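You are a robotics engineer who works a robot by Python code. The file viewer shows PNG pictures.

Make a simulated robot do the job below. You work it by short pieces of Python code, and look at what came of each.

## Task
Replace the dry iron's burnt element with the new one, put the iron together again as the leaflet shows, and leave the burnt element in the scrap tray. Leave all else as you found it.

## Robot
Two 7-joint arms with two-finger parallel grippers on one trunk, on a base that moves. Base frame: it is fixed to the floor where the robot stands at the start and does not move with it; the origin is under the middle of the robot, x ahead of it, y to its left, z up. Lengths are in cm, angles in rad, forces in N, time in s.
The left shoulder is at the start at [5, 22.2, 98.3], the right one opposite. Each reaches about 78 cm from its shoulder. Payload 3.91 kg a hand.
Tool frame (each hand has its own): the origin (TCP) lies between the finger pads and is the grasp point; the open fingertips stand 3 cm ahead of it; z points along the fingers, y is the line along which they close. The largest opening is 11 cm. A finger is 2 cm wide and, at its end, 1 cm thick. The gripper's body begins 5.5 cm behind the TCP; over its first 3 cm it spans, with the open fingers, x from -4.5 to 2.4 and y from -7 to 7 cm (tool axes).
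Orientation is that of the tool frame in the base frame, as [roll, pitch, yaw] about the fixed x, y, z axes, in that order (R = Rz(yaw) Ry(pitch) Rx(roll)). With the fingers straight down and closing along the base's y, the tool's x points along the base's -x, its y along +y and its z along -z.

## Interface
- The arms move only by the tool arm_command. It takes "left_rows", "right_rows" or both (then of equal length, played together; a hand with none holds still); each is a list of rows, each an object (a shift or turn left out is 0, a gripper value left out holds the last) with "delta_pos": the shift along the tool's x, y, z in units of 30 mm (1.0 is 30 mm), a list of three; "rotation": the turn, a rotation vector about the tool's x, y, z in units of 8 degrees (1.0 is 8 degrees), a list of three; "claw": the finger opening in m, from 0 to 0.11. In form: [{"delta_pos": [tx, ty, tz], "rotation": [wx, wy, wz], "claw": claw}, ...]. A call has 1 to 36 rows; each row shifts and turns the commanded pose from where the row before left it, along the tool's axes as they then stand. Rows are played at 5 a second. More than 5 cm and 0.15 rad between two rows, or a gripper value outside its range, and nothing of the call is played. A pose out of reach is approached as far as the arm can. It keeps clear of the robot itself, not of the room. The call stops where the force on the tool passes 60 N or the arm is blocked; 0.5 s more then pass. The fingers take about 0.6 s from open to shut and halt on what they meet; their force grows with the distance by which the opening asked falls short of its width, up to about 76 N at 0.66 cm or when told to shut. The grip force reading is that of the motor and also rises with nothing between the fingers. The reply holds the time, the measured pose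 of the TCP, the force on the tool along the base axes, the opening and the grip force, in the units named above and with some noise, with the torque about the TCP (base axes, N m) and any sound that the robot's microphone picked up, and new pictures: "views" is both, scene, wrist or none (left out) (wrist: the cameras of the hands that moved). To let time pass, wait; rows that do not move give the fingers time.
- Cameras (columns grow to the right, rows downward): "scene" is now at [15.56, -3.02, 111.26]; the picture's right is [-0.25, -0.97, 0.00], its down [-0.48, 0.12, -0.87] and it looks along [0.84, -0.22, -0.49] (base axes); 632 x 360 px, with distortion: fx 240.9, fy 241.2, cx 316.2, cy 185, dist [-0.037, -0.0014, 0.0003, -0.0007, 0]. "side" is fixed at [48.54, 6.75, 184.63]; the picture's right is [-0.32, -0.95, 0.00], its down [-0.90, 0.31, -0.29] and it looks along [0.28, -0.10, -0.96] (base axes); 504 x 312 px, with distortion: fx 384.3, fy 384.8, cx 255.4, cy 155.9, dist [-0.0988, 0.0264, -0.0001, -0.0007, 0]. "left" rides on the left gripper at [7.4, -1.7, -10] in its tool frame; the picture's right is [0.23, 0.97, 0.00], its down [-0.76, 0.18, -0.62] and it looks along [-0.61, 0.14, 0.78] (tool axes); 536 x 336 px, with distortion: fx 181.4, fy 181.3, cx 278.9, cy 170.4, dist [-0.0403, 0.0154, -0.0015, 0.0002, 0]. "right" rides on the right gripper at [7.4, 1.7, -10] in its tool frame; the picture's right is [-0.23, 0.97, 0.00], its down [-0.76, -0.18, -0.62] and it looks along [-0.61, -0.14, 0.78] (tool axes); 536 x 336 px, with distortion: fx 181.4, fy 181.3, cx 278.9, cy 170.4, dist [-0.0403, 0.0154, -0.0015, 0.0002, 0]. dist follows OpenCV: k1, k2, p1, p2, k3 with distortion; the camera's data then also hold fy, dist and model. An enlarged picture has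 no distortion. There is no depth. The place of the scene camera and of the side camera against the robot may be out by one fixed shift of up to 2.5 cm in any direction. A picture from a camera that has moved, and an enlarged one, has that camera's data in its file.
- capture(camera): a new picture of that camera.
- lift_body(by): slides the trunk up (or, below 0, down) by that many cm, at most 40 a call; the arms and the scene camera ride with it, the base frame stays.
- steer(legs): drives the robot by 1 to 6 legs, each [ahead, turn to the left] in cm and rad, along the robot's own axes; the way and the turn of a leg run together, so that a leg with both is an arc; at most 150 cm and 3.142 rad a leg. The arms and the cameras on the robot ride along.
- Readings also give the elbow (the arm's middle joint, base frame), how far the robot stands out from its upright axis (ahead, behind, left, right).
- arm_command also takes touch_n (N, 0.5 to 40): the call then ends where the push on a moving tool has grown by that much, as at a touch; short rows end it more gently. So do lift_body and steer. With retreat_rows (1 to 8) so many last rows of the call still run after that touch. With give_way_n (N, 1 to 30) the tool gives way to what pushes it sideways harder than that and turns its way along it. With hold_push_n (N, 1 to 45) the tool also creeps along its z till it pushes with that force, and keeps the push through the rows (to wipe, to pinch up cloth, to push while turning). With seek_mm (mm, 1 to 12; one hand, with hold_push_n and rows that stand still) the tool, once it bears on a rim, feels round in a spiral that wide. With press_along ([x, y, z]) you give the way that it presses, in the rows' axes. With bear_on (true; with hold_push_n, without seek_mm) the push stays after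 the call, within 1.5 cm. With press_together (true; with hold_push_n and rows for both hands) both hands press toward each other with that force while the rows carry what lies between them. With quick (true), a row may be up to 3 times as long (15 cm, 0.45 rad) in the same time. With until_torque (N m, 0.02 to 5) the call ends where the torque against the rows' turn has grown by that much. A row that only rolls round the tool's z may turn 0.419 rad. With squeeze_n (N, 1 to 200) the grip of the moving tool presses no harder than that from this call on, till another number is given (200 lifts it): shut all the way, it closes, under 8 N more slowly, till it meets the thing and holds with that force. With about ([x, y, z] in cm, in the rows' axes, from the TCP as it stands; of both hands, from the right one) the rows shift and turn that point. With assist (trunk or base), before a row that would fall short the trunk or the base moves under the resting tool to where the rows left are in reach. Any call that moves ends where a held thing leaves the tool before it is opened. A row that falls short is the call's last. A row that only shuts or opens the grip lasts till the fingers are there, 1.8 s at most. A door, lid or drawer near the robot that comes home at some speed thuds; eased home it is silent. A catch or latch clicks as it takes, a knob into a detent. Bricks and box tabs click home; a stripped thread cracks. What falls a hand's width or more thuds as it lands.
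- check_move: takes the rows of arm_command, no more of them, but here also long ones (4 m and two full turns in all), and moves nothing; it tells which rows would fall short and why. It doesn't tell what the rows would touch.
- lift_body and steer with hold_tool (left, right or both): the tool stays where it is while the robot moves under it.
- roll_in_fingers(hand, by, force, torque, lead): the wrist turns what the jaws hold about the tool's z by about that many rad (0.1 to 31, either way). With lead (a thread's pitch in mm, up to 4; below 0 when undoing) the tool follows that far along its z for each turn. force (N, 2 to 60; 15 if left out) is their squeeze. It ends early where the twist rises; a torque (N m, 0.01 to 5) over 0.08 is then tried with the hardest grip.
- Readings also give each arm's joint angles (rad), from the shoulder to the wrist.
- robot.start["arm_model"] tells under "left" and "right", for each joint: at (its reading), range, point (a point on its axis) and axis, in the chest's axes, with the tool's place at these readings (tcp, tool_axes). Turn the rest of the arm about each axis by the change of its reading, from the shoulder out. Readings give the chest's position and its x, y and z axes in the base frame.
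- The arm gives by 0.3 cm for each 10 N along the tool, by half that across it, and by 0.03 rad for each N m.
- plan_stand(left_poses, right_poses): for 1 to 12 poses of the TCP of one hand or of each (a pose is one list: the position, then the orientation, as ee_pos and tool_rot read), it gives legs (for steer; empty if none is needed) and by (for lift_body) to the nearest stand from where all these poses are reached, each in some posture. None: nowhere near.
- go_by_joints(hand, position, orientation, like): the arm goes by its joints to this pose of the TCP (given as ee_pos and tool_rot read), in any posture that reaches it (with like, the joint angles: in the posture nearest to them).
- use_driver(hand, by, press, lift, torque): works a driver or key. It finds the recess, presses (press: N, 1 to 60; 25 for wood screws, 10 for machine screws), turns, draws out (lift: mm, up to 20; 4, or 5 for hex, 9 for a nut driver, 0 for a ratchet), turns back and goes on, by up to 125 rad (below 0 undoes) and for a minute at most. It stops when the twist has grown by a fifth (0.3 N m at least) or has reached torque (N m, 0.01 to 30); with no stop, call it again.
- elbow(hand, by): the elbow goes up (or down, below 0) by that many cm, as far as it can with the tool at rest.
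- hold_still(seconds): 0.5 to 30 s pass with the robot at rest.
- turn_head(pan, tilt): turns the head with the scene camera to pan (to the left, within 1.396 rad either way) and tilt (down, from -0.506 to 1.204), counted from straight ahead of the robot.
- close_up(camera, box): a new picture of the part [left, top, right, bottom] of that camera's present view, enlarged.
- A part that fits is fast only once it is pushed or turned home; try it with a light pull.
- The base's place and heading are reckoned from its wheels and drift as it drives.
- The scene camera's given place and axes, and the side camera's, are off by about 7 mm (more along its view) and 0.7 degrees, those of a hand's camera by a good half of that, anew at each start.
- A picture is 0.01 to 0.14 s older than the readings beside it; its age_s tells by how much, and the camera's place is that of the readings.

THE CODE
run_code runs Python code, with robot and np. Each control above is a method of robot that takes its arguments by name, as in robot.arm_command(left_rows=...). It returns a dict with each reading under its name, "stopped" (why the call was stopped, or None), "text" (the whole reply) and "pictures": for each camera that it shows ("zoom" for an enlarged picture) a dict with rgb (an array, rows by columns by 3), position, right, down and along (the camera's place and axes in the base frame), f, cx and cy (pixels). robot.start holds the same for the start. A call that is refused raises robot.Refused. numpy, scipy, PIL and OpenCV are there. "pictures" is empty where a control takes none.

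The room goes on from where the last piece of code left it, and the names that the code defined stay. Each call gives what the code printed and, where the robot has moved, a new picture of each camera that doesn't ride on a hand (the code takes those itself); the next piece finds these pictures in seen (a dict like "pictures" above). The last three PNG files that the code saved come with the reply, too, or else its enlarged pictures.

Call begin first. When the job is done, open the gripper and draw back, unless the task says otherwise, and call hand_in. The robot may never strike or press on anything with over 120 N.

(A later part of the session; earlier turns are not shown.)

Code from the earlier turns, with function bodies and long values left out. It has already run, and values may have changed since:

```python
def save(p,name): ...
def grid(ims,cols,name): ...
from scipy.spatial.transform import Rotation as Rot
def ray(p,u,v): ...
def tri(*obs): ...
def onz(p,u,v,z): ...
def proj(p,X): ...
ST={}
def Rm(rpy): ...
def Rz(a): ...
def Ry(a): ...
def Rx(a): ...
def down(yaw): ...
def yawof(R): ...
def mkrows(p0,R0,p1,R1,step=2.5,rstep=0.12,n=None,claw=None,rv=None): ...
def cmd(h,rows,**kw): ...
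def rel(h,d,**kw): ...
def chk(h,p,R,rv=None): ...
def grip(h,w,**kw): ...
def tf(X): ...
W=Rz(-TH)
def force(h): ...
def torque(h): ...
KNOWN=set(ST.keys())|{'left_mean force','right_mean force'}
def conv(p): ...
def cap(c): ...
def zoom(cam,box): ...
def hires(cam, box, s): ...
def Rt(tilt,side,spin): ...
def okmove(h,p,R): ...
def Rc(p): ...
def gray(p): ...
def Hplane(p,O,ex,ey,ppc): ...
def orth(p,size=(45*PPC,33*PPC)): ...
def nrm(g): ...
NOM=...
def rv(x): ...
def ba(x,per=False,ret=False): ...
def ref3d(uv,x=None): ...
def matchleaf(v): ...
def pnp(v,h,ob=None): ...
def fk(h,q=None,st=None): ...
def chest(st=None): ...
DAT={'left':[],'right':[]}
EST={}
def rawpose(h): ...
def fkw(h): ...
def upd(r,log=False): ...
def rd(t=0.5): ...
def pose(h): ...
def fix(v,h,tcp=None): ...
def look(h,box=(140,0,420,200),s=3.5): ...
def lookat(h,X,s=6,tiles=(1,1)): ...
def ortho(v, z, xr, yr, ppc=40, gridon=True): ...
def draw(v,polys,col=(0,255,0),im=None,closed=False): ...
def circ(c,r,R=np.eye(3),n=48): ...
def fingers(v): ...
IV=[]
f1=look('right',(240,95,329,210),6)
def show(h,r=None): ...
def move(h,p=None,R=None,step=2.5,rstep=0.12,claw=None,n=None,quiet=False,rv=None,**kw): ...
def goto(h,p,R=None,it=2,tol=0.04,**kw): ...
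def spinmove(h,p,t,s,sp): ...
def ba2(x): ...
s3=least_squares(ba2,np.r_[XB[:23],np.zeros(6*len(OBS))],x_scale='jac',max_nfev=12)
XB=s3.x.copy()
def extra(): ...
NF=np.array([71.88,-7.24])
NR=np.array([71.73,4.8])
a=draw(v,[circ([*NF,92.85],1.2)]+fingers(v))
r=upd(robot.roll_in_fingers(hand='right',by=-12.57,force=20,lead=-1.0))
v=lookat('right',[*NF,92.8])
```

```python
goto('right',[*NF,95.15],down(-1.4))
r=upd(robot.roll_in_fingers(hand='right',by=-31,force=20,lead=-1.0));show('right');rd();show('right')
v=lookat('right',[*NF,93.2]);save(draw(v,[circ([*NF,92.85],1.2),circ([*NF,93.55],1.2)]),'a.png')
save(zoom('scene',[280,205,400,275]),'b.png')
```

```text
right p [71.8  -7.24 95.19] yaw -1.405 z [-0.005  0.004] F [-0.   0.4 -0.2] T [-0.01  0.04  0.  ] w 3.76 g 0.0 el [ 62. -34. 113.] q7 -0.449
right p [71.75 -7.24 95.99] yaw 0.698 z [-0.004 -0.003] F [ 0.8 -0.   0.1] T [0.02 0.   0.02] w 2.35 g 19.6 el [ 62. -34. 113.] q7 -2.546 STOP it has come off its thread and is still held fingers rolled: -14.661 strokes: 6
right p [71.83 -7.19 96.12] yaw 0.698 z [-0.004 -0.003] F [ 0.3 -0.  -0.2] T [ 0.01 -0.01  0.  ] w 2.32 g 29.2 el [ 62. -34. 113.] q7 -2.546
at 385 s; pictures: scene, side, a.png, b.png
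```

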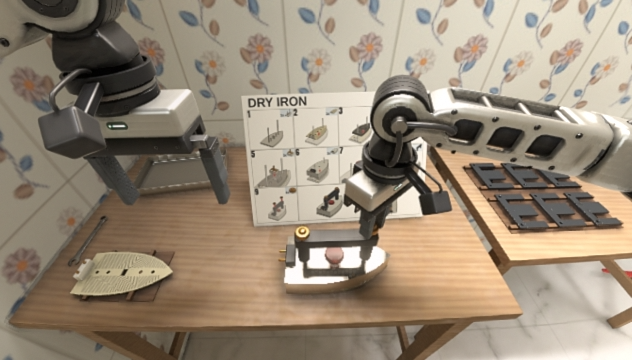

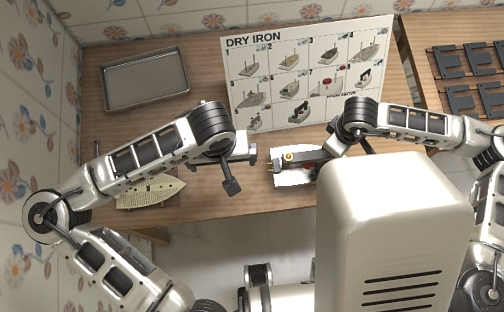

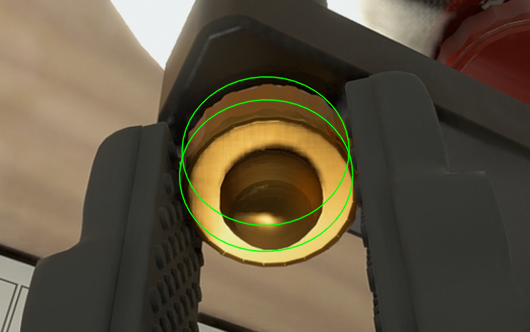

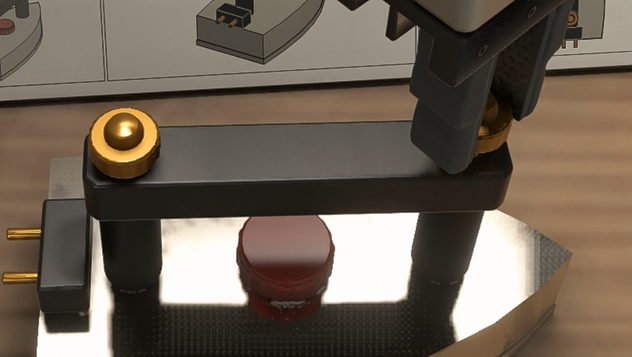

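```python
def extra():
    return [x[:230] for x in ST['text'].split('\n') if x.split(':')[0] not in KNOWN and 'joints allow' not in x and x!=ST['stopped']]
def show(h,r=None):
    p,R=pose(h)
    print(h,'p',np.round(p,2),'yaw %.3f'%yawof(R),'z',R[:2,2],'F',np.round(force(h),1),'T',np.round(torque(h),2),'w',ST[h+'_width'],'g',ST[h+'_grip_force'],'el',np.round(W@np.array(ST[h+'_elbow']),0),'q7',ST[h+'_joint angles'][6],*( ['STOP',ST['stopped'][:110]] if ST['stopped'] else []),*extra())
rel('right',[0,0,3],step=0.5)
save(zoom('scene',[330,205,400,255]),'b.png')
PARK={'bF':np.array([80.5,-15.]),'bR':np.array([80.5,-21.])}
goto('right',[*PARK['bF'],99],down(0),it=0)
goto('right',[*PARK['bF'],84.2],down(0))
rel('right',[0,0,-1.6],step=0.1,touch_n=2.5);rd();show('right')
v=lookat('right',[*PARK['bF'],81]);save(v,'a.png')
```

```text
right p [71.92 -7.23 99.06] yaw 0.697 z [-0.004 -0.002] F [ 0.3  0.4 -0.3] T [-0.03 -0.03  0.  ] w 2.32 g 28.8 el [ 62. -34. 115.] q7 -2.541
right p [ 80.38 -14.96  98.85] yaw 0.004 z [0.003 0.001] F [0.5 0.2 0. ] T [0. 0. 0.] w 2.32 g 28.9 el [ 61. -36. 115.] q7 -2.241
right p [ 80.57 -14.99  84.12] yaw -0.005 z [ 0.    -0.002] F [-0.4  0.  -0.4] T [-0.    0.02  0.  ] w 2.32 g 28.7 el [ 61. -35. 109.] q7 -2.29
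right p [ 80.42 -15.1   83.28] yaw -0.004 z [-0.001 -0.002] F [-1.  -0.1  0.9] T [-0.    0.01  0.  ] w 2.32 g 28.5 el [ 60. -35. 109.] q7 -2.295 STOP stopped in row 12 (right hand): the force on the tool changed by as much as was asked; the commanded pose now 
right p [ 80.42 -15.13  83.27] yaw -0.005 z [-0.001 -0.002] F [-0.2  0.   0.4] T [-0.04 -0.03  0.  ] w 2.32 g 28.7 el [ 60. -35. 109.] q7 -2.295
at 396 s; pictures: scene, side, b.png, a.png
```

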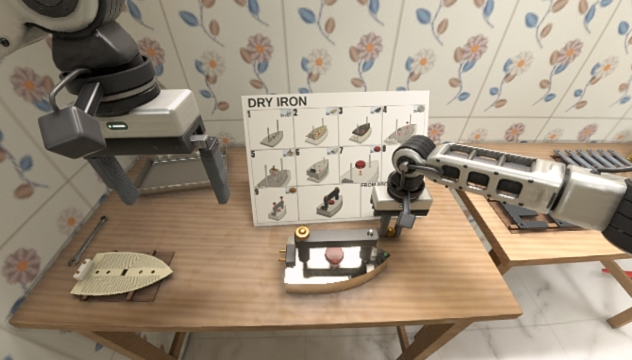

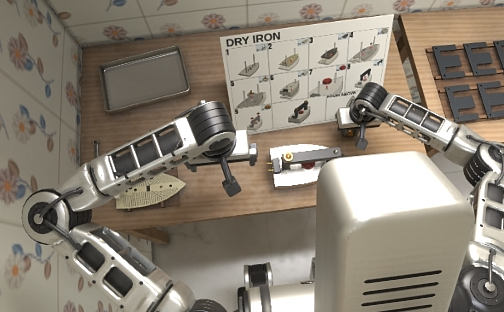

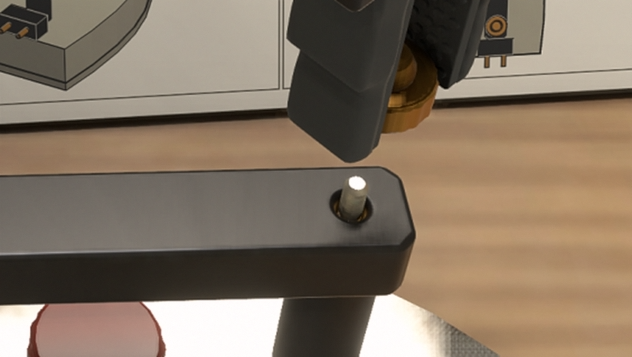

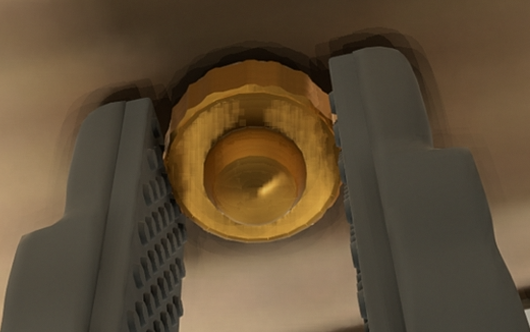

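```python
GP={'bF':pose('right')}
grip('right',3.6);rd()
v=lookat('right',[*PARK['bF'],81]);a=v['rgb']
goto('right',[*PARK['bF'],99],down(0),it=0)
goto('right',[*NR,98.5],down(-np.pi/2))
goto('right',[*NR,94.95],down(-np.pi/2),step=1)
v=lookat('right',[*NR,92.8]);b=draw(v,[circ([*NR,92.9],1.2)]+fingers(v))
grip('right',0,squeeze_n=30);rd();show('right')
for i in range(4):
    cmd('right',[{'rotation':[0,0,-0.2]}],until_torque=0.25);rd();show('right')
    if abs(torque('right')[2])>0.25: break
grid([a,b],2,'a.png')
```

```text
right p [ 80.43 -15.15  83.27] yaw -0.005 z [-0.001 -0.002] F [-0.   0.4 -0.2] T [ 0.01 -0.04 -0.01] w 3.61 g 0.1 el [ 60. -35. 109.] q7 -2.295
right p [ 80.43 -15.05  99.13] yaw 0.006 z [ 0.    -0.001] F [ 0.   0.3 -0.4] T [-0.02  0.02  0.02] w 3.61 g 0.0 el [ 61. -36. 115.] q7 -2.246
right p [71.71  4.88 98.47] yaw -1.575 z [ 0.003 -0.006] F [-0.  -0.1 -0. ] T [-0.01 -0.01  0.02] w 3.61 g 0.0 el [ 66. -23. 113.] q7 -0.129
right p [71.72  4.94 94.86] yaw -1.565 z [0.003 0.004] F [ 0.2 -0.1 -0.2] T [-0.06 -0.02 -0.02] w 3.61 g 0.1 el [ 65. -23. 112.] q7 -0.154
right p [71.72  4.87 94.88] yaw -1.574 z [-0.006 -0.006] F [-1.7 -0.3  0.3] T [-0.04  0.02 -0.02] w 2.36 g 24.4 el [ 65. -23. 112.] q7 -0.15
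right p [71.72  4.87 94.88] yaw -1.574 z [-0.006 -0.006] F [-3.  -0.9 -0.2] T [-0.04 -0.01  0.01] w 2.36 g 24.1 el [ 65. -23. 112.] q7 -0.15
right p [71.73  4.89 94.92] yaw -1.547 z [-0.005 -0.004] F [-2.9 -0.4  0.5] T [-0.02 -0.01 -0.02] w 2.36 g 23.7 el [ 65. -23. 112.] q7 -0.176
right p [71.2   4.95 87.21] yaw -1.521 z [-0.004 -0.006] F [-3.5 -2.3  0.5] T [ 0.   -0.01 -0.04] w 2.36 g 23.7 el [ 66. -23. 112.] q7 -0.201
right p [71.75  4.86 95.21] yaw -1.486 z [-0.007  0.001] F [-2.8 -0.1 -0.4] T [-0.04  0.01 -0.02] w 2.36 g 24.0 el [ 66. -23. 112.] q7 -0.236
right p [71.73  4.83 95.08] yaw -1.458 z [-0.004 -0.001] F [-2.6  0.3 -0.8] T [-0.02 -0.01 -0.03] w 2.36 g 24.5 el [ 66. -23. 112.] q7 -0.262
at 415 s; pictures: scene, side, a.png
```

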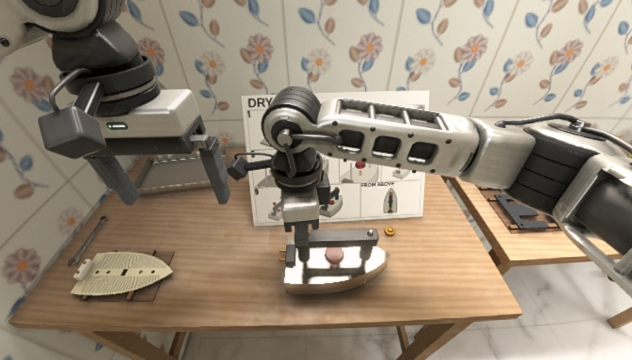

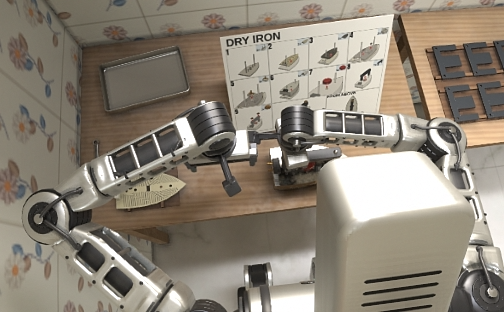

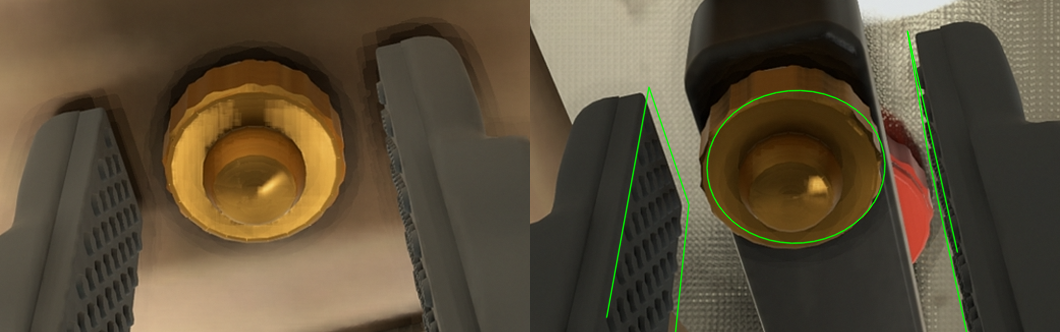

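```python
print([np.round(d[2][:3],2) for d in DAT['right'][-6:]])
C=np.array([d[1] for d in DAT['right']]);print('min eig',np.linalg.eigvalsh((np.abs(C[:,None]-C[None]).max(2)<0.035)*1.).min())
def pose(h):
    if h in EST: return EST[h][0].copy(),EST[h][1].copy()
    q=np.array(ST[h+'_joint angles']);pf,Rf=fkw(h);p,R=rawpose(h);c=np.array(ST['chest position'])
    D=DAT[h][-400:]
    if not(D and np.abs(D[-1][0]-q).max()<0.0015 and np.abs(D[-1][1]-c).max()<0.03): D=D+[(q,c,np.r_[p-pf,Rot.from_matrix(R@Rf.T).as_rotvec()])]
    Q=np.array([d[0] for d in D]);C=np.array([d[1] for d in D]);E=np.array([d[2] for d in D]);n=len(D)
    se=np.exp(-((Q[:,None]-Q[None])**2).sum(2)/(2*1.5**2));I=np.eye(n)
    sc=np.exp(-((C[:,None]-C[None])**2).sum(2)/(2*0.04**2))
    K=0.2**2*se+0.06**2*sc+0.025**2*I;ep=K[-1]@np.linalg.solve(K+0.06**2*I,E[:,:3])
    K=0.004**2*se+0.0005**2*sc+0.0006**2*I;er=K[-1]@np.linalg.solve(K+0.0015**2*I,E[:,3:])
    P,Rr=pf+ep,rv(er)@Rf
    if np.linalg.norm(P-p)>0.3 or np.linalg.norm(Rot.from_matrix(Rr@R.T).as_rotvec())>0.01: print('estimator off, raw used',P-p);P,Rr=p,R
    EST[h]=(P,Rr);return P.copy(),Rr.copy()
rd();show('right');print(rawpose('right')[0])
goto('left',[66,27,108],down(0),it=0)
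grip('right',3.4)
goto('right',[NR[0]-0.05,NR[1],94.95],down(-1.46))
r=upd(robot.roll_in_fingers(hand='right',by=-31,force=20,lead=-1.0));show('right');rd();show('right')
v=lookat('right',[*NR,93.2]);save(draw(v,[circ([*NR,92.85],1.2),circ([*NR,93.55],1.2)]),'a.png')
```

```text
[array([-0.06,  0.03, -0.02]), array([0.03, 0.02, 0.13]), array([ 0.02, -0.01,  0.09]), array([ 0.02, -0.01,  0.07]), array([ 0.07, -0.06,  0.07]), array([0.05, 0.04, 0.16])]
min eig -1.4420505757813962
right p [71.69  4.84 94.91] yaw -1.458 z [-0.003 -0.001] F [-2.6 -0.7 -0.6] T [ 0.01 -0.01 -0.04] w 2.36 g 23.7 el [ 66. -23. 112.] q7 -0.262
[71.721  4.873 95.01 ]
left p [ 65.83  26.95 108.09] yaw 0.001 z [ 0.    -0.002] F [ 0.  -0.1 -0.2] T [0.01 0.02 0.  ] w 11.0 g 0.0 el [ 52.  51. 120.] q7 1.11
right p [71.72  4.92 95.  ] yaw -1.456 z [-0.004  0.001] F [-0.7  0.1 -0.7] T [-0.   -0.04 -0.02] w 3.36 g 0.1 el [ 66. -23. 112.] q7 -0.264
right p [71.72  4.69 95.  ] yaw -1.458 z [-0.004  0.001] F [ 0.1 -0.1  0.1] T [ 0.03  0.01 -0.01] w 3.36 g 0.0 el [ 66. -23. 112.] q7 -0.264
right p [71.72  4.71 95.43] yaw 0.813 z [0.011 0.013] F [-0.2 -0.1 -0.1] T [-0.02 -0.01 -0.01] w 3.75 g 0.0 el [ 66. -24. 116.] q7 -2.499 fingers rolled: -17.977 strokes: 7
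right p [71.72  4.71 95.43] yaw 0.813 z [0.011 0.013] F [-0.   0.3 -0. ] T [ 0.03 -0.03  0.  ] w 3.75 g 0.0 el [ 66. -24. 116.] q7 -2.499
at 493 s; pictures: scene, side, a.png
```

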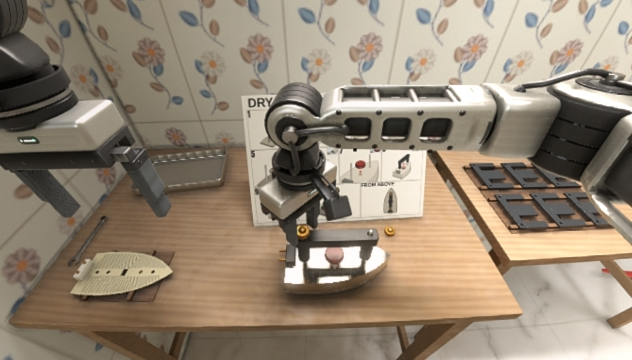

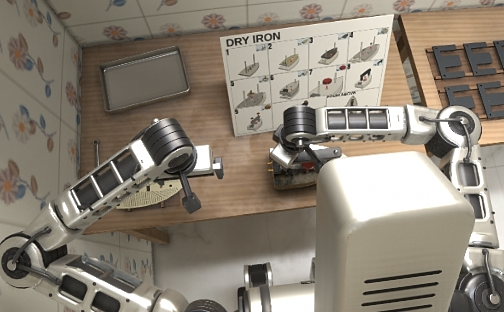

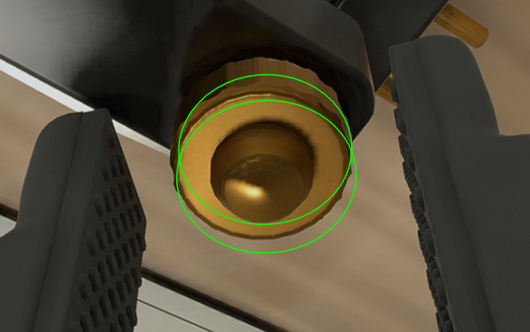

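```python
goto('right',[71.68,4.78,95.27],down(-1.46))
r=upd(robot.roll_in_fingers(hand='right',by=-18,force=20,lead=-1.0));show('right');rd();show('right')
v=lookat('right',[*NR,93.2]);save(draw(v,[circ([*NR,92.85],1.2),circ([*NR,93.55],1.2)]),'a.png')
```

```text
right p [71.77  4.85 95.35] yaw -1.458 z [ 0.006 -0.004] F [0.2 0.  0.4] T [ 0.01  0.03 -0.02] w 3.75 g 0.1 el [ 66. -24. 114.] q7 -0.239
right p [71.82  4.74 96.06] yaw 0.815 z [0.004 0.007] F [ 1.2 -0.3 -0.4] T [-0.   -0.03 -0.01] w 2.38 g 19.4 el [ 66. -24. 117.] q7 -2.506 STOP it has come off its thread and is still held fingers rolled: -8.552 strokes: 4
right p [71.82  4.76 96.06] yaw 0.815 z [0.004 0.008] F [ 0.4  0.  -0. ] T [0.01 0.06 0.  ] w 2.37 g 29.1 el [ 66. -24. 117.] q7 -2.506
at 533 s; pictures: scene, side, a.png
```

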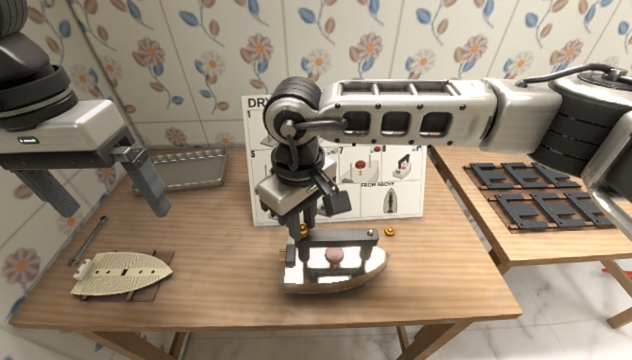

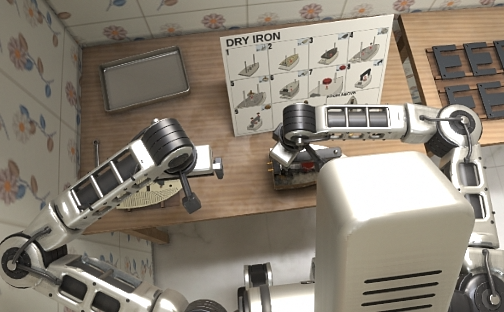

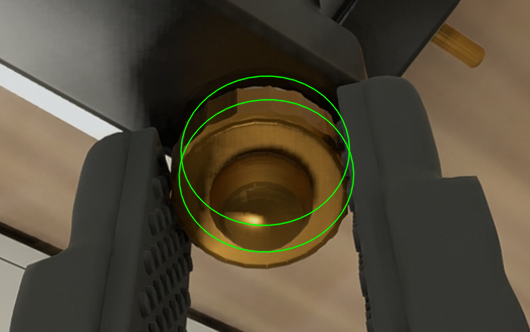

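```python
rel('right',[0,0,3],step=0.5)
goto('right',[*PARK['bR'],99],down(0),it=0)
goto('right',[*PARK['bR'],84.2],down(0),it=1)
rel('right',[0,0,-1.6],step=0.1,touch_n=2.5);rd();show('right')
GP['bR']=pose('right')
grip('right',3.6);rd()
rel('right',[0,0,16])
goto('right',[78,0.5,100],down(0),claw=11,it=0);A=look('right',(170,0,400,100),5)
goto('right',[71,0.5,99],down(0),it=0);B=look('right',(170,30,400,130),5)
grid([ortho(v,z,(70,74),(y-2,y+2),90) for y in (4.7,-7.3) for z in (91.75,92.6) for v in (A,B)],4,'a.png');save(B,'b.png')
```

```text
right p [71.83  4.6  98.92] yaw 0.815 z [0.005 0.007] F [-0.6  0.2 -0.7] T [ 0.01  0.   -0.01] w 2.37 g 29.0 el [ 66. -24. 118.] q7 -2.505
right p [ 80.34 -20.97  98.96] yaw -0.000 z [-0.001 -0.003] F [-0.4  0.1 -0.5] T [ 0.01  0.02 -0.04] w 2.37 g 29.1 el [ 58. -39. 118.] q7 -2.363
right p [ 80.56 -20.92  84.25] yaw 0.003 z [-0.005 -0.001] F [-0.5 -0.2 -0.4] T [ 0.05  0.02 -0.02] w 2.37 g 28.9 el [ 59. -38. 112.] q7 -2.403
right p [ 80.65 -21.11  83.29] yaw 0.000 z [-0.005 -0.003] F [-0.1 -0.3  0.6] T [-0.01  0.01  0.02] w 2.37 g 29.1 el [ 59. -38. 111.] q7 -2.412 STOP stopped in row 12 (right hand): the force on the tool changed by as much as was asked; the commanded pose now 
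right p [ 80.65 -21.11  83.29] yaw 0.000 z [-0.005 -0.003] F [-0.4 -0.4 -0.1] T [0.01 0.01 0.  ] w 2.37 g 29.5 el [ 59. -38. 111.] q7 -2.412
right p [ 80.75 -21.06  83.35] yaw 0.002 z [-0.004 -0.002] F [-0.1 -0.1  0.2] T [0.01 0.01 0.02] w 3.58 g 0.0 el [ 59. -38. 111.] q7 -2.416
right p [ 80.52 -20.99  99.35] yaw 0.001 z [-0.004 -0.002] F [ 0.7 -1.   0.1] T [0. 0. 0.] w 3.58 g 0.1 el [ 59. -40. 118.] q7 -2.372
right p [78.12  0.5  99.85] yaw 0.002 z [ 0.003 -0.004] F [ 0.3  0.3 -0.1] T [ 0.    0.03 -0.01] w 10.95 g 0.2 el [ 66. -26. 118.] q7 -1.936
right p [70.92  0.46 99.01] yaw 0.001 z [-0.002  0.006] F [-0.1 -0.2 -0.4] T [-0.    0.02 -0.01] w 10.95 g 0.2 el [ 65. -28. 117.] q7 -1.7
at 551 s; pictures: scene, side, a.png, b.png
```

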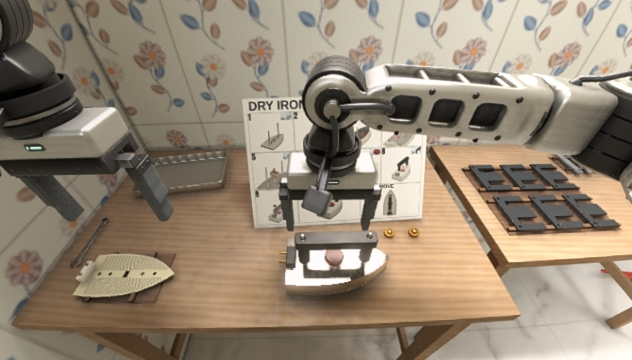

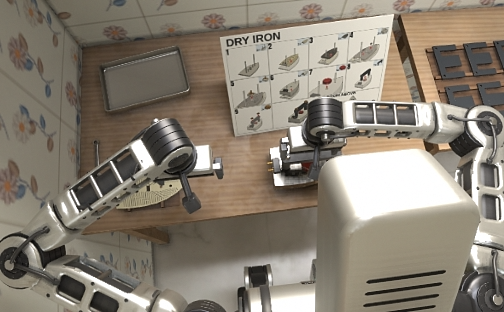

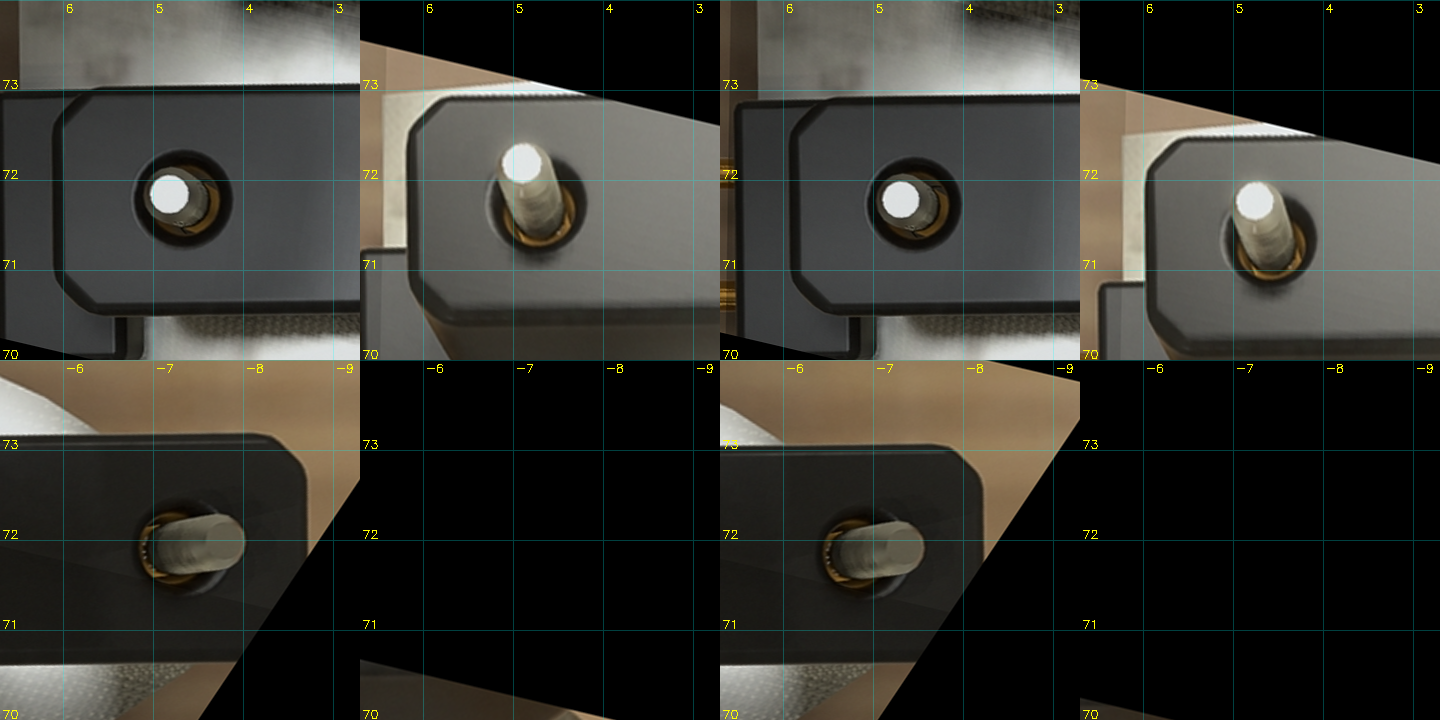

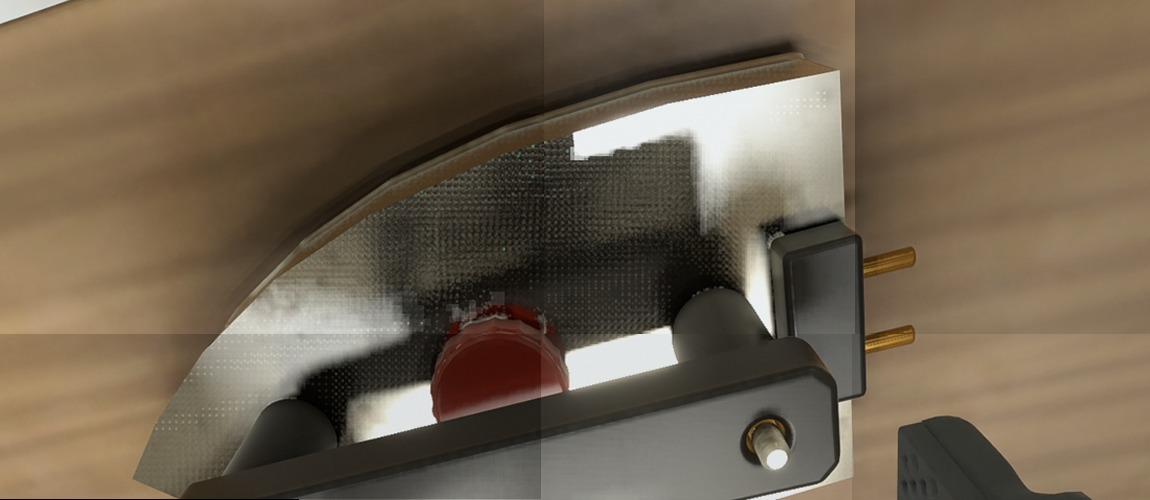

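```python
SR=np.array([71.77,4.75]);SF=np.array([71.90,-7.28]);IC=(SR+SF)/2;IA=0.011
goto('right',[66,-24,104],down(0),it=0)
goto('left',[*IC,104],down(-np.pi/2+IA),claw=4.5,it=0)
goto('left',[*IC,97],down(-np.pi/2+IA))
v=look('left',(190,0,370,190),3.5);a=ortho(v,92.6,(68,76),(-10,8),50)
goto('left',[*IC,92.8],down(-np.pi/2+IA),step=1)
grip('left',0,squeeze_n=40);rd();show('left')
GP['h0']=pose('left')
save(a,'a.png');save(zoom('scene',[280,205,400,275]),'b.png')
```

```text
right p [ 66.23 -23.89 104.22] yaw -0.001 z [ 0.    -0.001] F [-0.4 -0.   0.2] T [ 0.01 -0.02  0.02] w 10.95 g 0.0 el [ 49. -47. 119.] q7 -2.157
left p [ 71.84  -1.31 103.95] yaw -1.563 z [0.004 0.   ] F [-0.2  0.  -0.2] T [-0.02 -0.02 -0.01] w 4.51 g 0.1 el [ 67.  27. 120.] q7 -0.093
left p [71.88 -1.27 97.03] yaw -1.560 z [ 0.004 -0.003] F [-0.2 -0.3 -0.2] T [ 0.   -0.01 -0.01] w 4.51 g 0.1 el [ 67.  27. 116.] q7 -0.091
left p [71.77 -1.31 92.72] yaw -1.559 z [0.002 0.005] F [-0.1 -0.1  0.2] T [0.01 0.   0.  ] w 4.51 g 0.1 el [ 66.  27. 114.] q7 -0.098
left p [71.8  -1.36 92.72] yaw -1.561 z [0.001 0.006] F [0.1 0.  0.2] T [-0.02 -0.02 -0.03] w 2.55 g 34.7 el [ 66.  27. 114.] q7 -0.099
left p [71.8  -1.36 92.72] yaw -1.561 z [0.001 0.006] F [-0.   0.2  0.2] T [0.   0.03 0.01] w 2.55 g 34.9 el [ 66.  27. 114.] q7 -0.099
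at 568 s; pictures: scene, side, a.png, b.png
```

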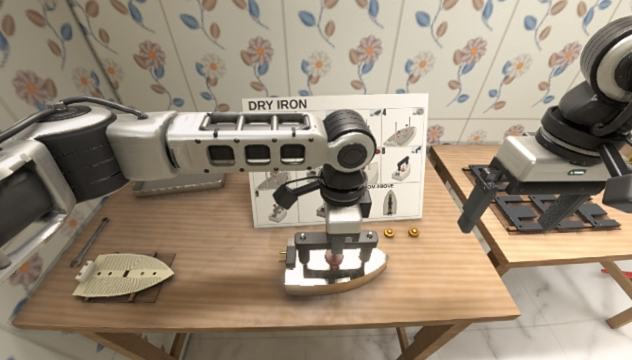

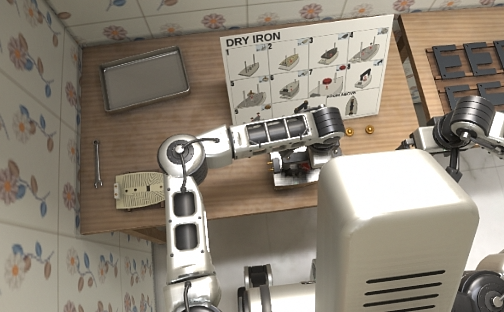

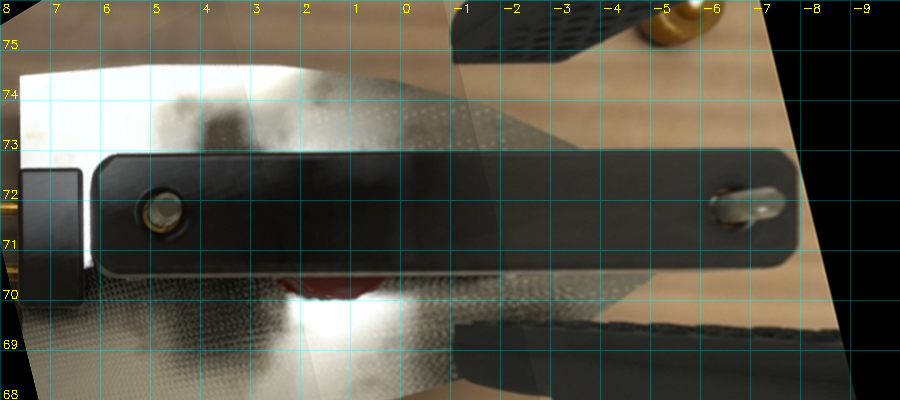

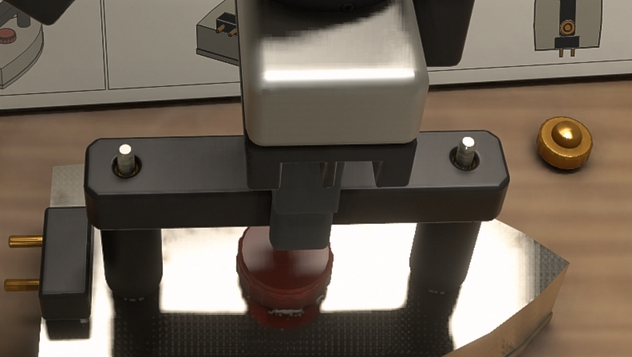

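```python
def vline(h,xy,R,z,seg=2.0,tn=6,step=0.4):
    while True:
        z0=pose(h)[0][2];dz=z-z0
        if abs(dz)<0.12: return True
        z1=z0+np.clip(dz,-seg,seg)
        r=move(h,[xy[0],xy[1],z1],R,step=step,quiet=True,touch_n=tn)
        st=r['stopped'];rd();show(h)
        if st: return False
        if abs(dz)<=seg: return True
p0,R0=GP['h0']
ok=vline('left',p0[:2],R0,103,seg=2.5)
save(zoom('scene',[270,170,410,280]),'b.png')
```

```text
left p [71.75 -1.28 95.18] yaw -1.560 z [0.    0.006] F [ 0.2  0.2 -1.5] T [0.01 0.04 0.02] w 2.55 g 34.5 el [ 67.  27. 116.] q7 -0.093
left p [71.85 -1.34 97.7 ] yaw -1.559 z [0.001 0.006] F [ 0.2 -0.1 -1.6] T [0.01 0.   0.  ] w 2.55 g 34.2 el [ 67.  27. 117.] q7 -0.089
left p [ 71.82  -1.39 100.16] yaw -1.560 z [0.    0.005] F [-0.   0.3 -1.5] T [-0.01 -0.01  0.03] w 2.55 g 35.2 el [ 67.  27. 118.] q7 -0.087
left p [ 71.83  -1.38 102.76] yaw -1.560 z [0.    0.005] F [-0.  -0.2 -1.4] T [0.02 0.   0.01] w 2.55 g 34.4 el [ 67.  27. 119.] q7 -0.086
left p [ 71.82  -1.39 102.91] yaw -1.570 z [0.    0.005] F [-0.   0.2 -1.4] T [-0.01  0.01  0.01] w 2.55 g 34.5 el [ 67.  27. 119.] q7 -0.096
at 578 s; pictures: scene, side, b.png
```

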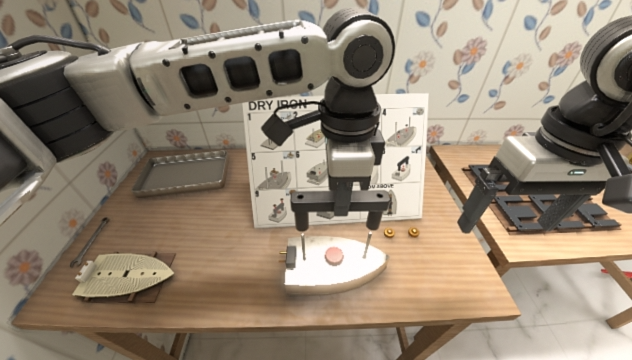

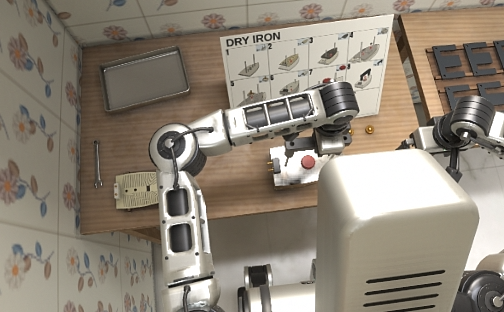

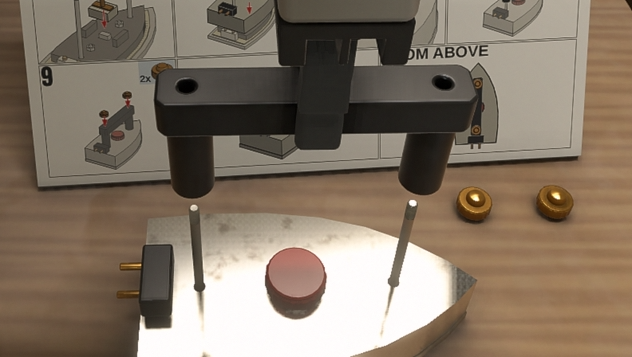

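```python
PARK['h']=np.array([85.,28.5])
goto('left',[76,24,103],down(-np.pi/2),it=0)
goto('left',[*PARK['h'],96],down(-np.pi/2),it=0)
Rh=Rz(-IA)@GP['h0'][1]
goto('left',[*PARK['h'],89],Rh)
rel('left',[0,0,-1.8],step=0.1,touch_n=3);rd();show('left')
GP['h1']=pose('left')
grip('left',2.9,squeeze_n=5);grip('left',4.5);rd()
save(zoom('scene',[130,160,250,260]),'b.png')
```

```text
left p [ 75.57  24.1  103.12] yaw -1.568 z [-0.     0.005] F [ 0.1 -0.1 -1.6] T [-0.03 -0.03 -0.02] w 2.55 g 34.8 el [ 58.  47. 118.] q7 -0.588
left p [85.12 28.6  95.96] yaw -1.569 z [ 0.002 -0.004] F [-0.3 -0.1 -1. ] T [ 0.03 -0.03 -0.01] w 2.55 g 34.8 el [ 61.  44. 116.] q7 -0.951
left p [84.96 28.43 88.96] yaw -1.577 z [0.009 0.005] F [ 0.2  0.  -1.6] T [-0.01  0.01  0.  ] w 2.55 g 34.5 el [ 60.  43. 113.] q7 -0.963
left p [84.94 28.46 88.16] yaw -1.576 z [0.01  0.004] F [0.1 0.  1.1] T [0.01 0.01 0.03] w 2.55 g 35.3 el [ 61.  43. 113.] q7 -0.967 STOP stopped in row 11 (left hand): the force on the tool changed by as much as was asked; the commanded pose now l
left p [84.94 28.46 88.16] yaw -1.576 z [0.01  0.004] F [-0.1 -0.1  0.5] T [-0.02  0.01  0.  ] w 2.55 g 35.6 el [ 61.  43. 113.] q7 -0.967
left p [84.94 28.46 88.16] yaw -1.576 z [0.01  0.004] F [-0.   0.  -0.3] T [ 0.01 -0.01  0.03] w 2.82 g 0.1 el [ 61.  43. 113.] q7 -0.967
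left p [84.94 28.46 88.16] yaw -1.576 z [0.01  0.004] F [ 0.2 -0.   0. ] T [-0.    0.02  0.  ] w 4.51 g 0.1 el [ 61.  43. 113.] q7 -0.967
at 593 s; pictures: scene, side, b.png
```

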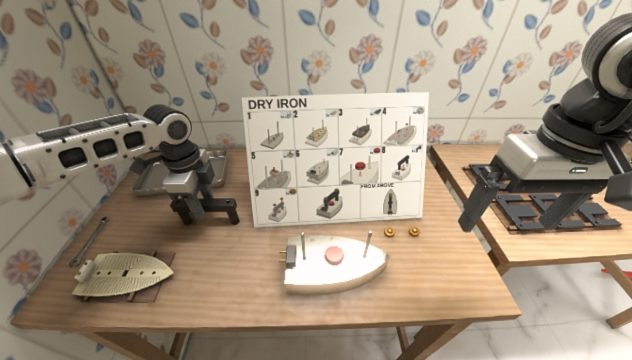

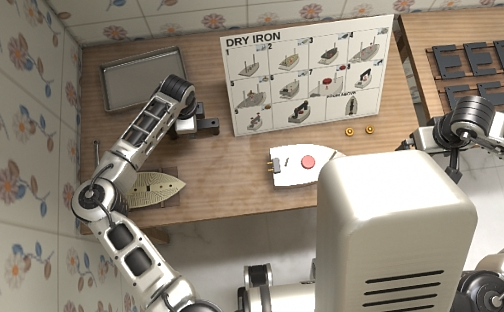

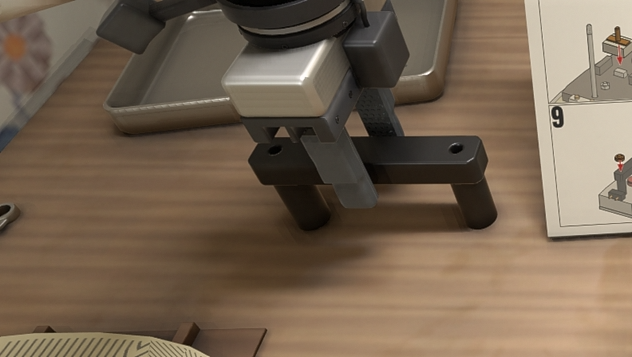

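```python
rel('left',[0,0,8],step=1)
goto('left',[74,27,104],down(-np.pi/2),it=0)
goto('right',[78,0,101],down(0),claw=6,it=0);A=look('right',(150,0,400,100),4)
goto('right',[71.8,-5,100],down(-np.pi/2),it=0);B=look('right',(190,0,370,150),4)
goto('right',[66,-1.3,95],Rt(0.6,0,0),it=0);C=lookat('right',[71.8,-1.3,86],4.5,(2,2))
grid([ortho(v,84.6,(65,79),(-13,11),36) for v in (A,B)],1,'a.png');save(C,'b.png')
grid([ortho(v,z,(69,75),(-4.3,1.7),60) for z in (86.2,86.6) for v in (A,B,C)],3,'c.png')
```

```text
left p [84.99 28.41 96.18] yaw -1.575 z [0.007 0.005] F [0.3 0.6 0.5] T [-0.01 -0.02 -0.01] w 4.51 g 0.1 el [ 60.  44. 115.] q7 -0.946
left p [ 74.2   27.11 104.17] yaw -1.577 z [0.001 0.005] F [ 0.6  0.1 -0.2] T [ 0.01 -0.01  0.  ] w 4.51 g 0.0 el [ 56.  49. 118.] q7 -0.642
right p [ 77.95  -0.11 101.  ] yaw 0.003 z [ 0.    -0.003] F [-0.3 -0.6  0.3] T [0.01 0.   0.01] w 6.44 g 0.0 el [ 66. -26. 118.] q7 -1.939
right p [ 71.76  -4.93 100.05] yaw -1.572 z [-0.     0.003] F [0.2 0.1 0.3] T [ 0.03 -0.01 -0.03] w 6.02 g 0.0 el [ 63. -33. 116.] q7 -0.225
right p [65.99 -1.25 94.89] yaw -0.000 z [0.562 0.004] F [-0.3  0.2 -0. ] T [ 0.   -0.01  0.03] w 6.02 g 0.1 el [ 66. -27. 119.] q7 -1.059
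at 608 s; pictures: scene, side, a.png, b.png, c.png
```

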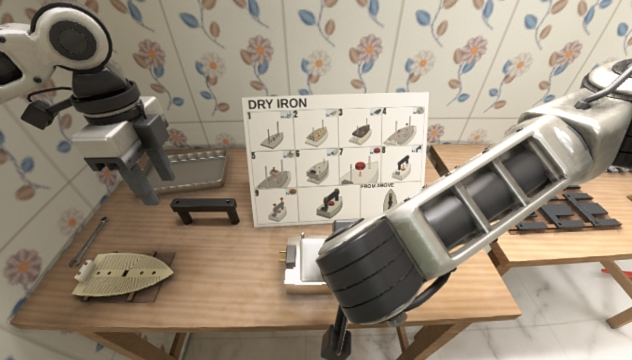

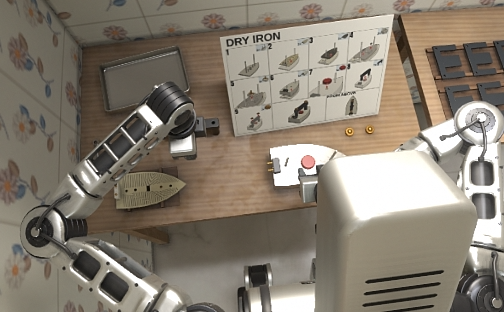

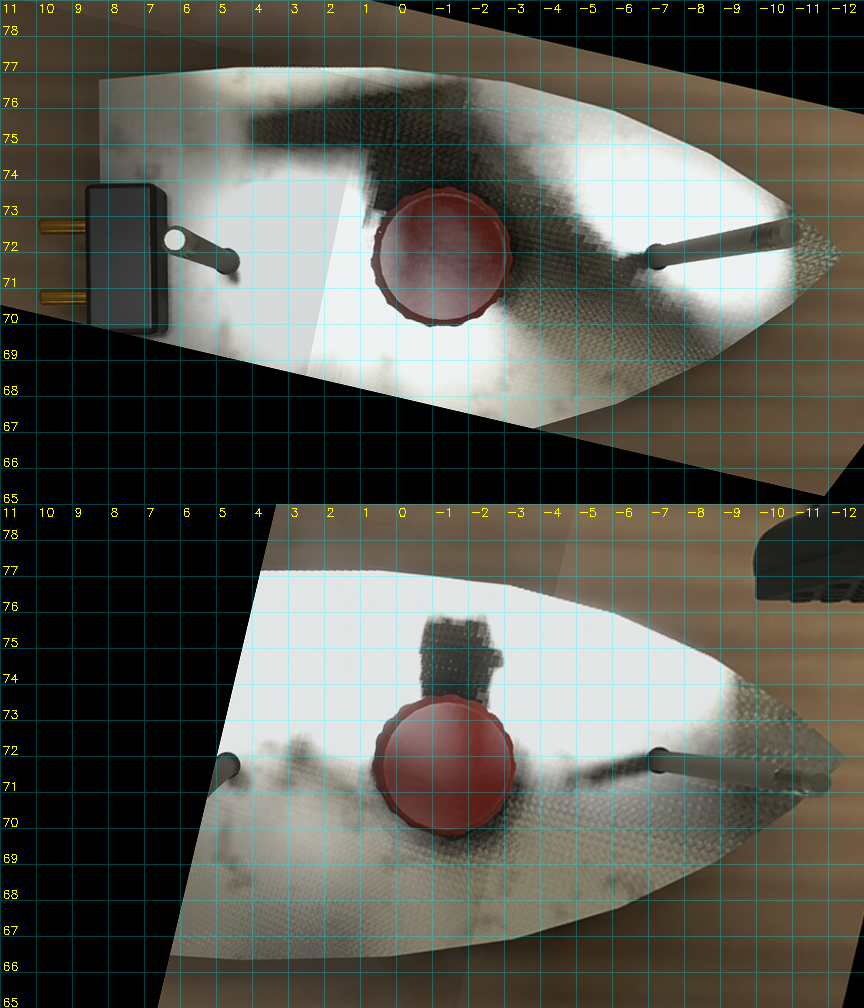

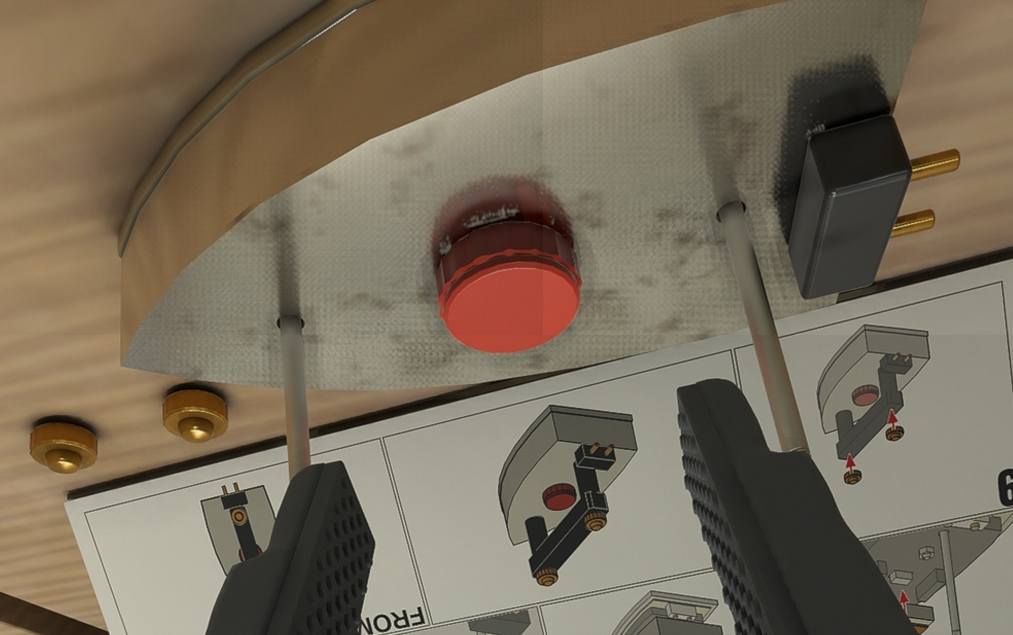

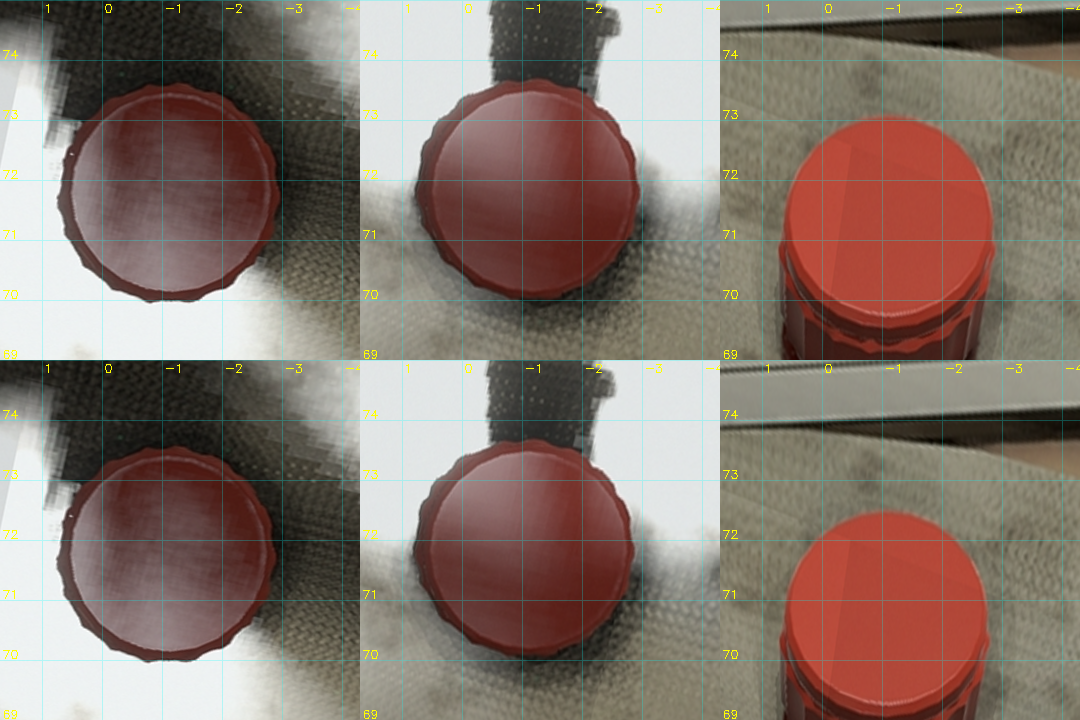

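```python
KN=np.array([71.8,-1.12])
goto('right',[69,-1.2,100],down(0),it=0)
goto('right',[*KN,98],down(-np.pi/2),claw=5.2)
goto('right',[*KN,87.85],down(-np.pi/2),step=1,touch_n=5)
grip('right',0,squeeze_n=30);rd();show('right')
GP['k0']=pose('right')
a=lookat('right',[*KN,85.5],5)['rgb']
for i in range(5):
    rel('right',[0,0,0.3],step=0.15,touch_n=10,quiet=True);rd();show('right')
grid([a,lookat('right',[*KN,86.5],5)['rgb']],2,'a.png');save(zoom('scene',[280,205,400,295]),'b.png')
```

```text
right p [ 68.95  -1.26 100.06] yaw -0.002 z [0.008 0.002] F [-0.1  0.2  0.2] T [-0.01 -0.01  0.01] w 6.02 g 0.1 el [ 64. -30. 121.] q7 -1.646
right p [71.76 -1.02 98.12] yaw -1.572 z [0.005 0.   ] F [ 0.   0.1 -0.4] T [-0.02 -0.   -0.03] w 5.16 g 0.0 el [ 65. -29. 120.] q7 -0.166
right p [71.76 -1.17 87.83] yaw -1.573 z [0.003 0.007] F [-0.1  0.  -0.3] T [0.02 0.   0.03] w 5.16 g 0.0 el [ 65. -28. 114.] q7 -0.173
right p [71.81 -1.17 87.89] yaw -1.571 z [0.005 0.007] F [ 0.5 -0.1  0.1] T [-0.    0.02 -0.01] w 3.69 g 26.9 el [ 65. -28. 114.] q7 -0.175
right p [71.81 -1.17 87.89] yaw -1.571 z [0.005 0.007] F [0.3 0.6 0.4] T [-0.02 -0.01 -0.02] w 3.69 g 27.5 el [ 65. -28. 114.] q7 -0.175
right p [71.77 -1.04 88.16] yaw -1.571 z [0.003 0.008] F [ 0.7 -0.9 -0.5] T [-0.04  0.01  0.01] w 3.69 g 27.2 el [ 65. -28. 115.] q7 -0.173 heard: pop
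right p [71.78 -1.09 88.15] yaw -1.571 z [0.005 0.005] F [-0.3 -1.5 -0.5] T [-0.08 -0.02 -0.03] w 3.69 g 26.8 el [ 65. -28. 115.] q7 -0.173
right p [71.78 -1.12 88.48] yaw -1.572 z [0.005 0.007] F [-0.2 -0.1 -0.5] T [ 0.02 -0.02  0.03] w 3.69 g 27.0 el [ 65. -28. 115.] q7 -0.173
right p [71.74 -1.09 88.76] yaw -1.571 z [0.005 0.008] F [0.  0.1 0.1] T [-0.03 -0.02 -0.02] w 3.69 g 28.0 el [ 65. -28. 115.] q7 -0.171
right p [71.73 -1.11 89.03] yaw -1.571 z [0.005 0.008] F [ 0.3  0.  -0.2] T [-0.05 -0.04 -0.03] w 3.69 g 27.2 el [ 65. -28. 115.] q7 -0.171
right p [71.68 -1.04 89.41] yaw -1.572 z [0.004 0.01 ] F [-0.3  0.  -0.2] T [-0.01  0.04  0.  ] w 3.69 g 27.6 el [ 65. -29. 115.] q7 -0.169
at 631 s; pictures: scene, side, a.png, b.png
```

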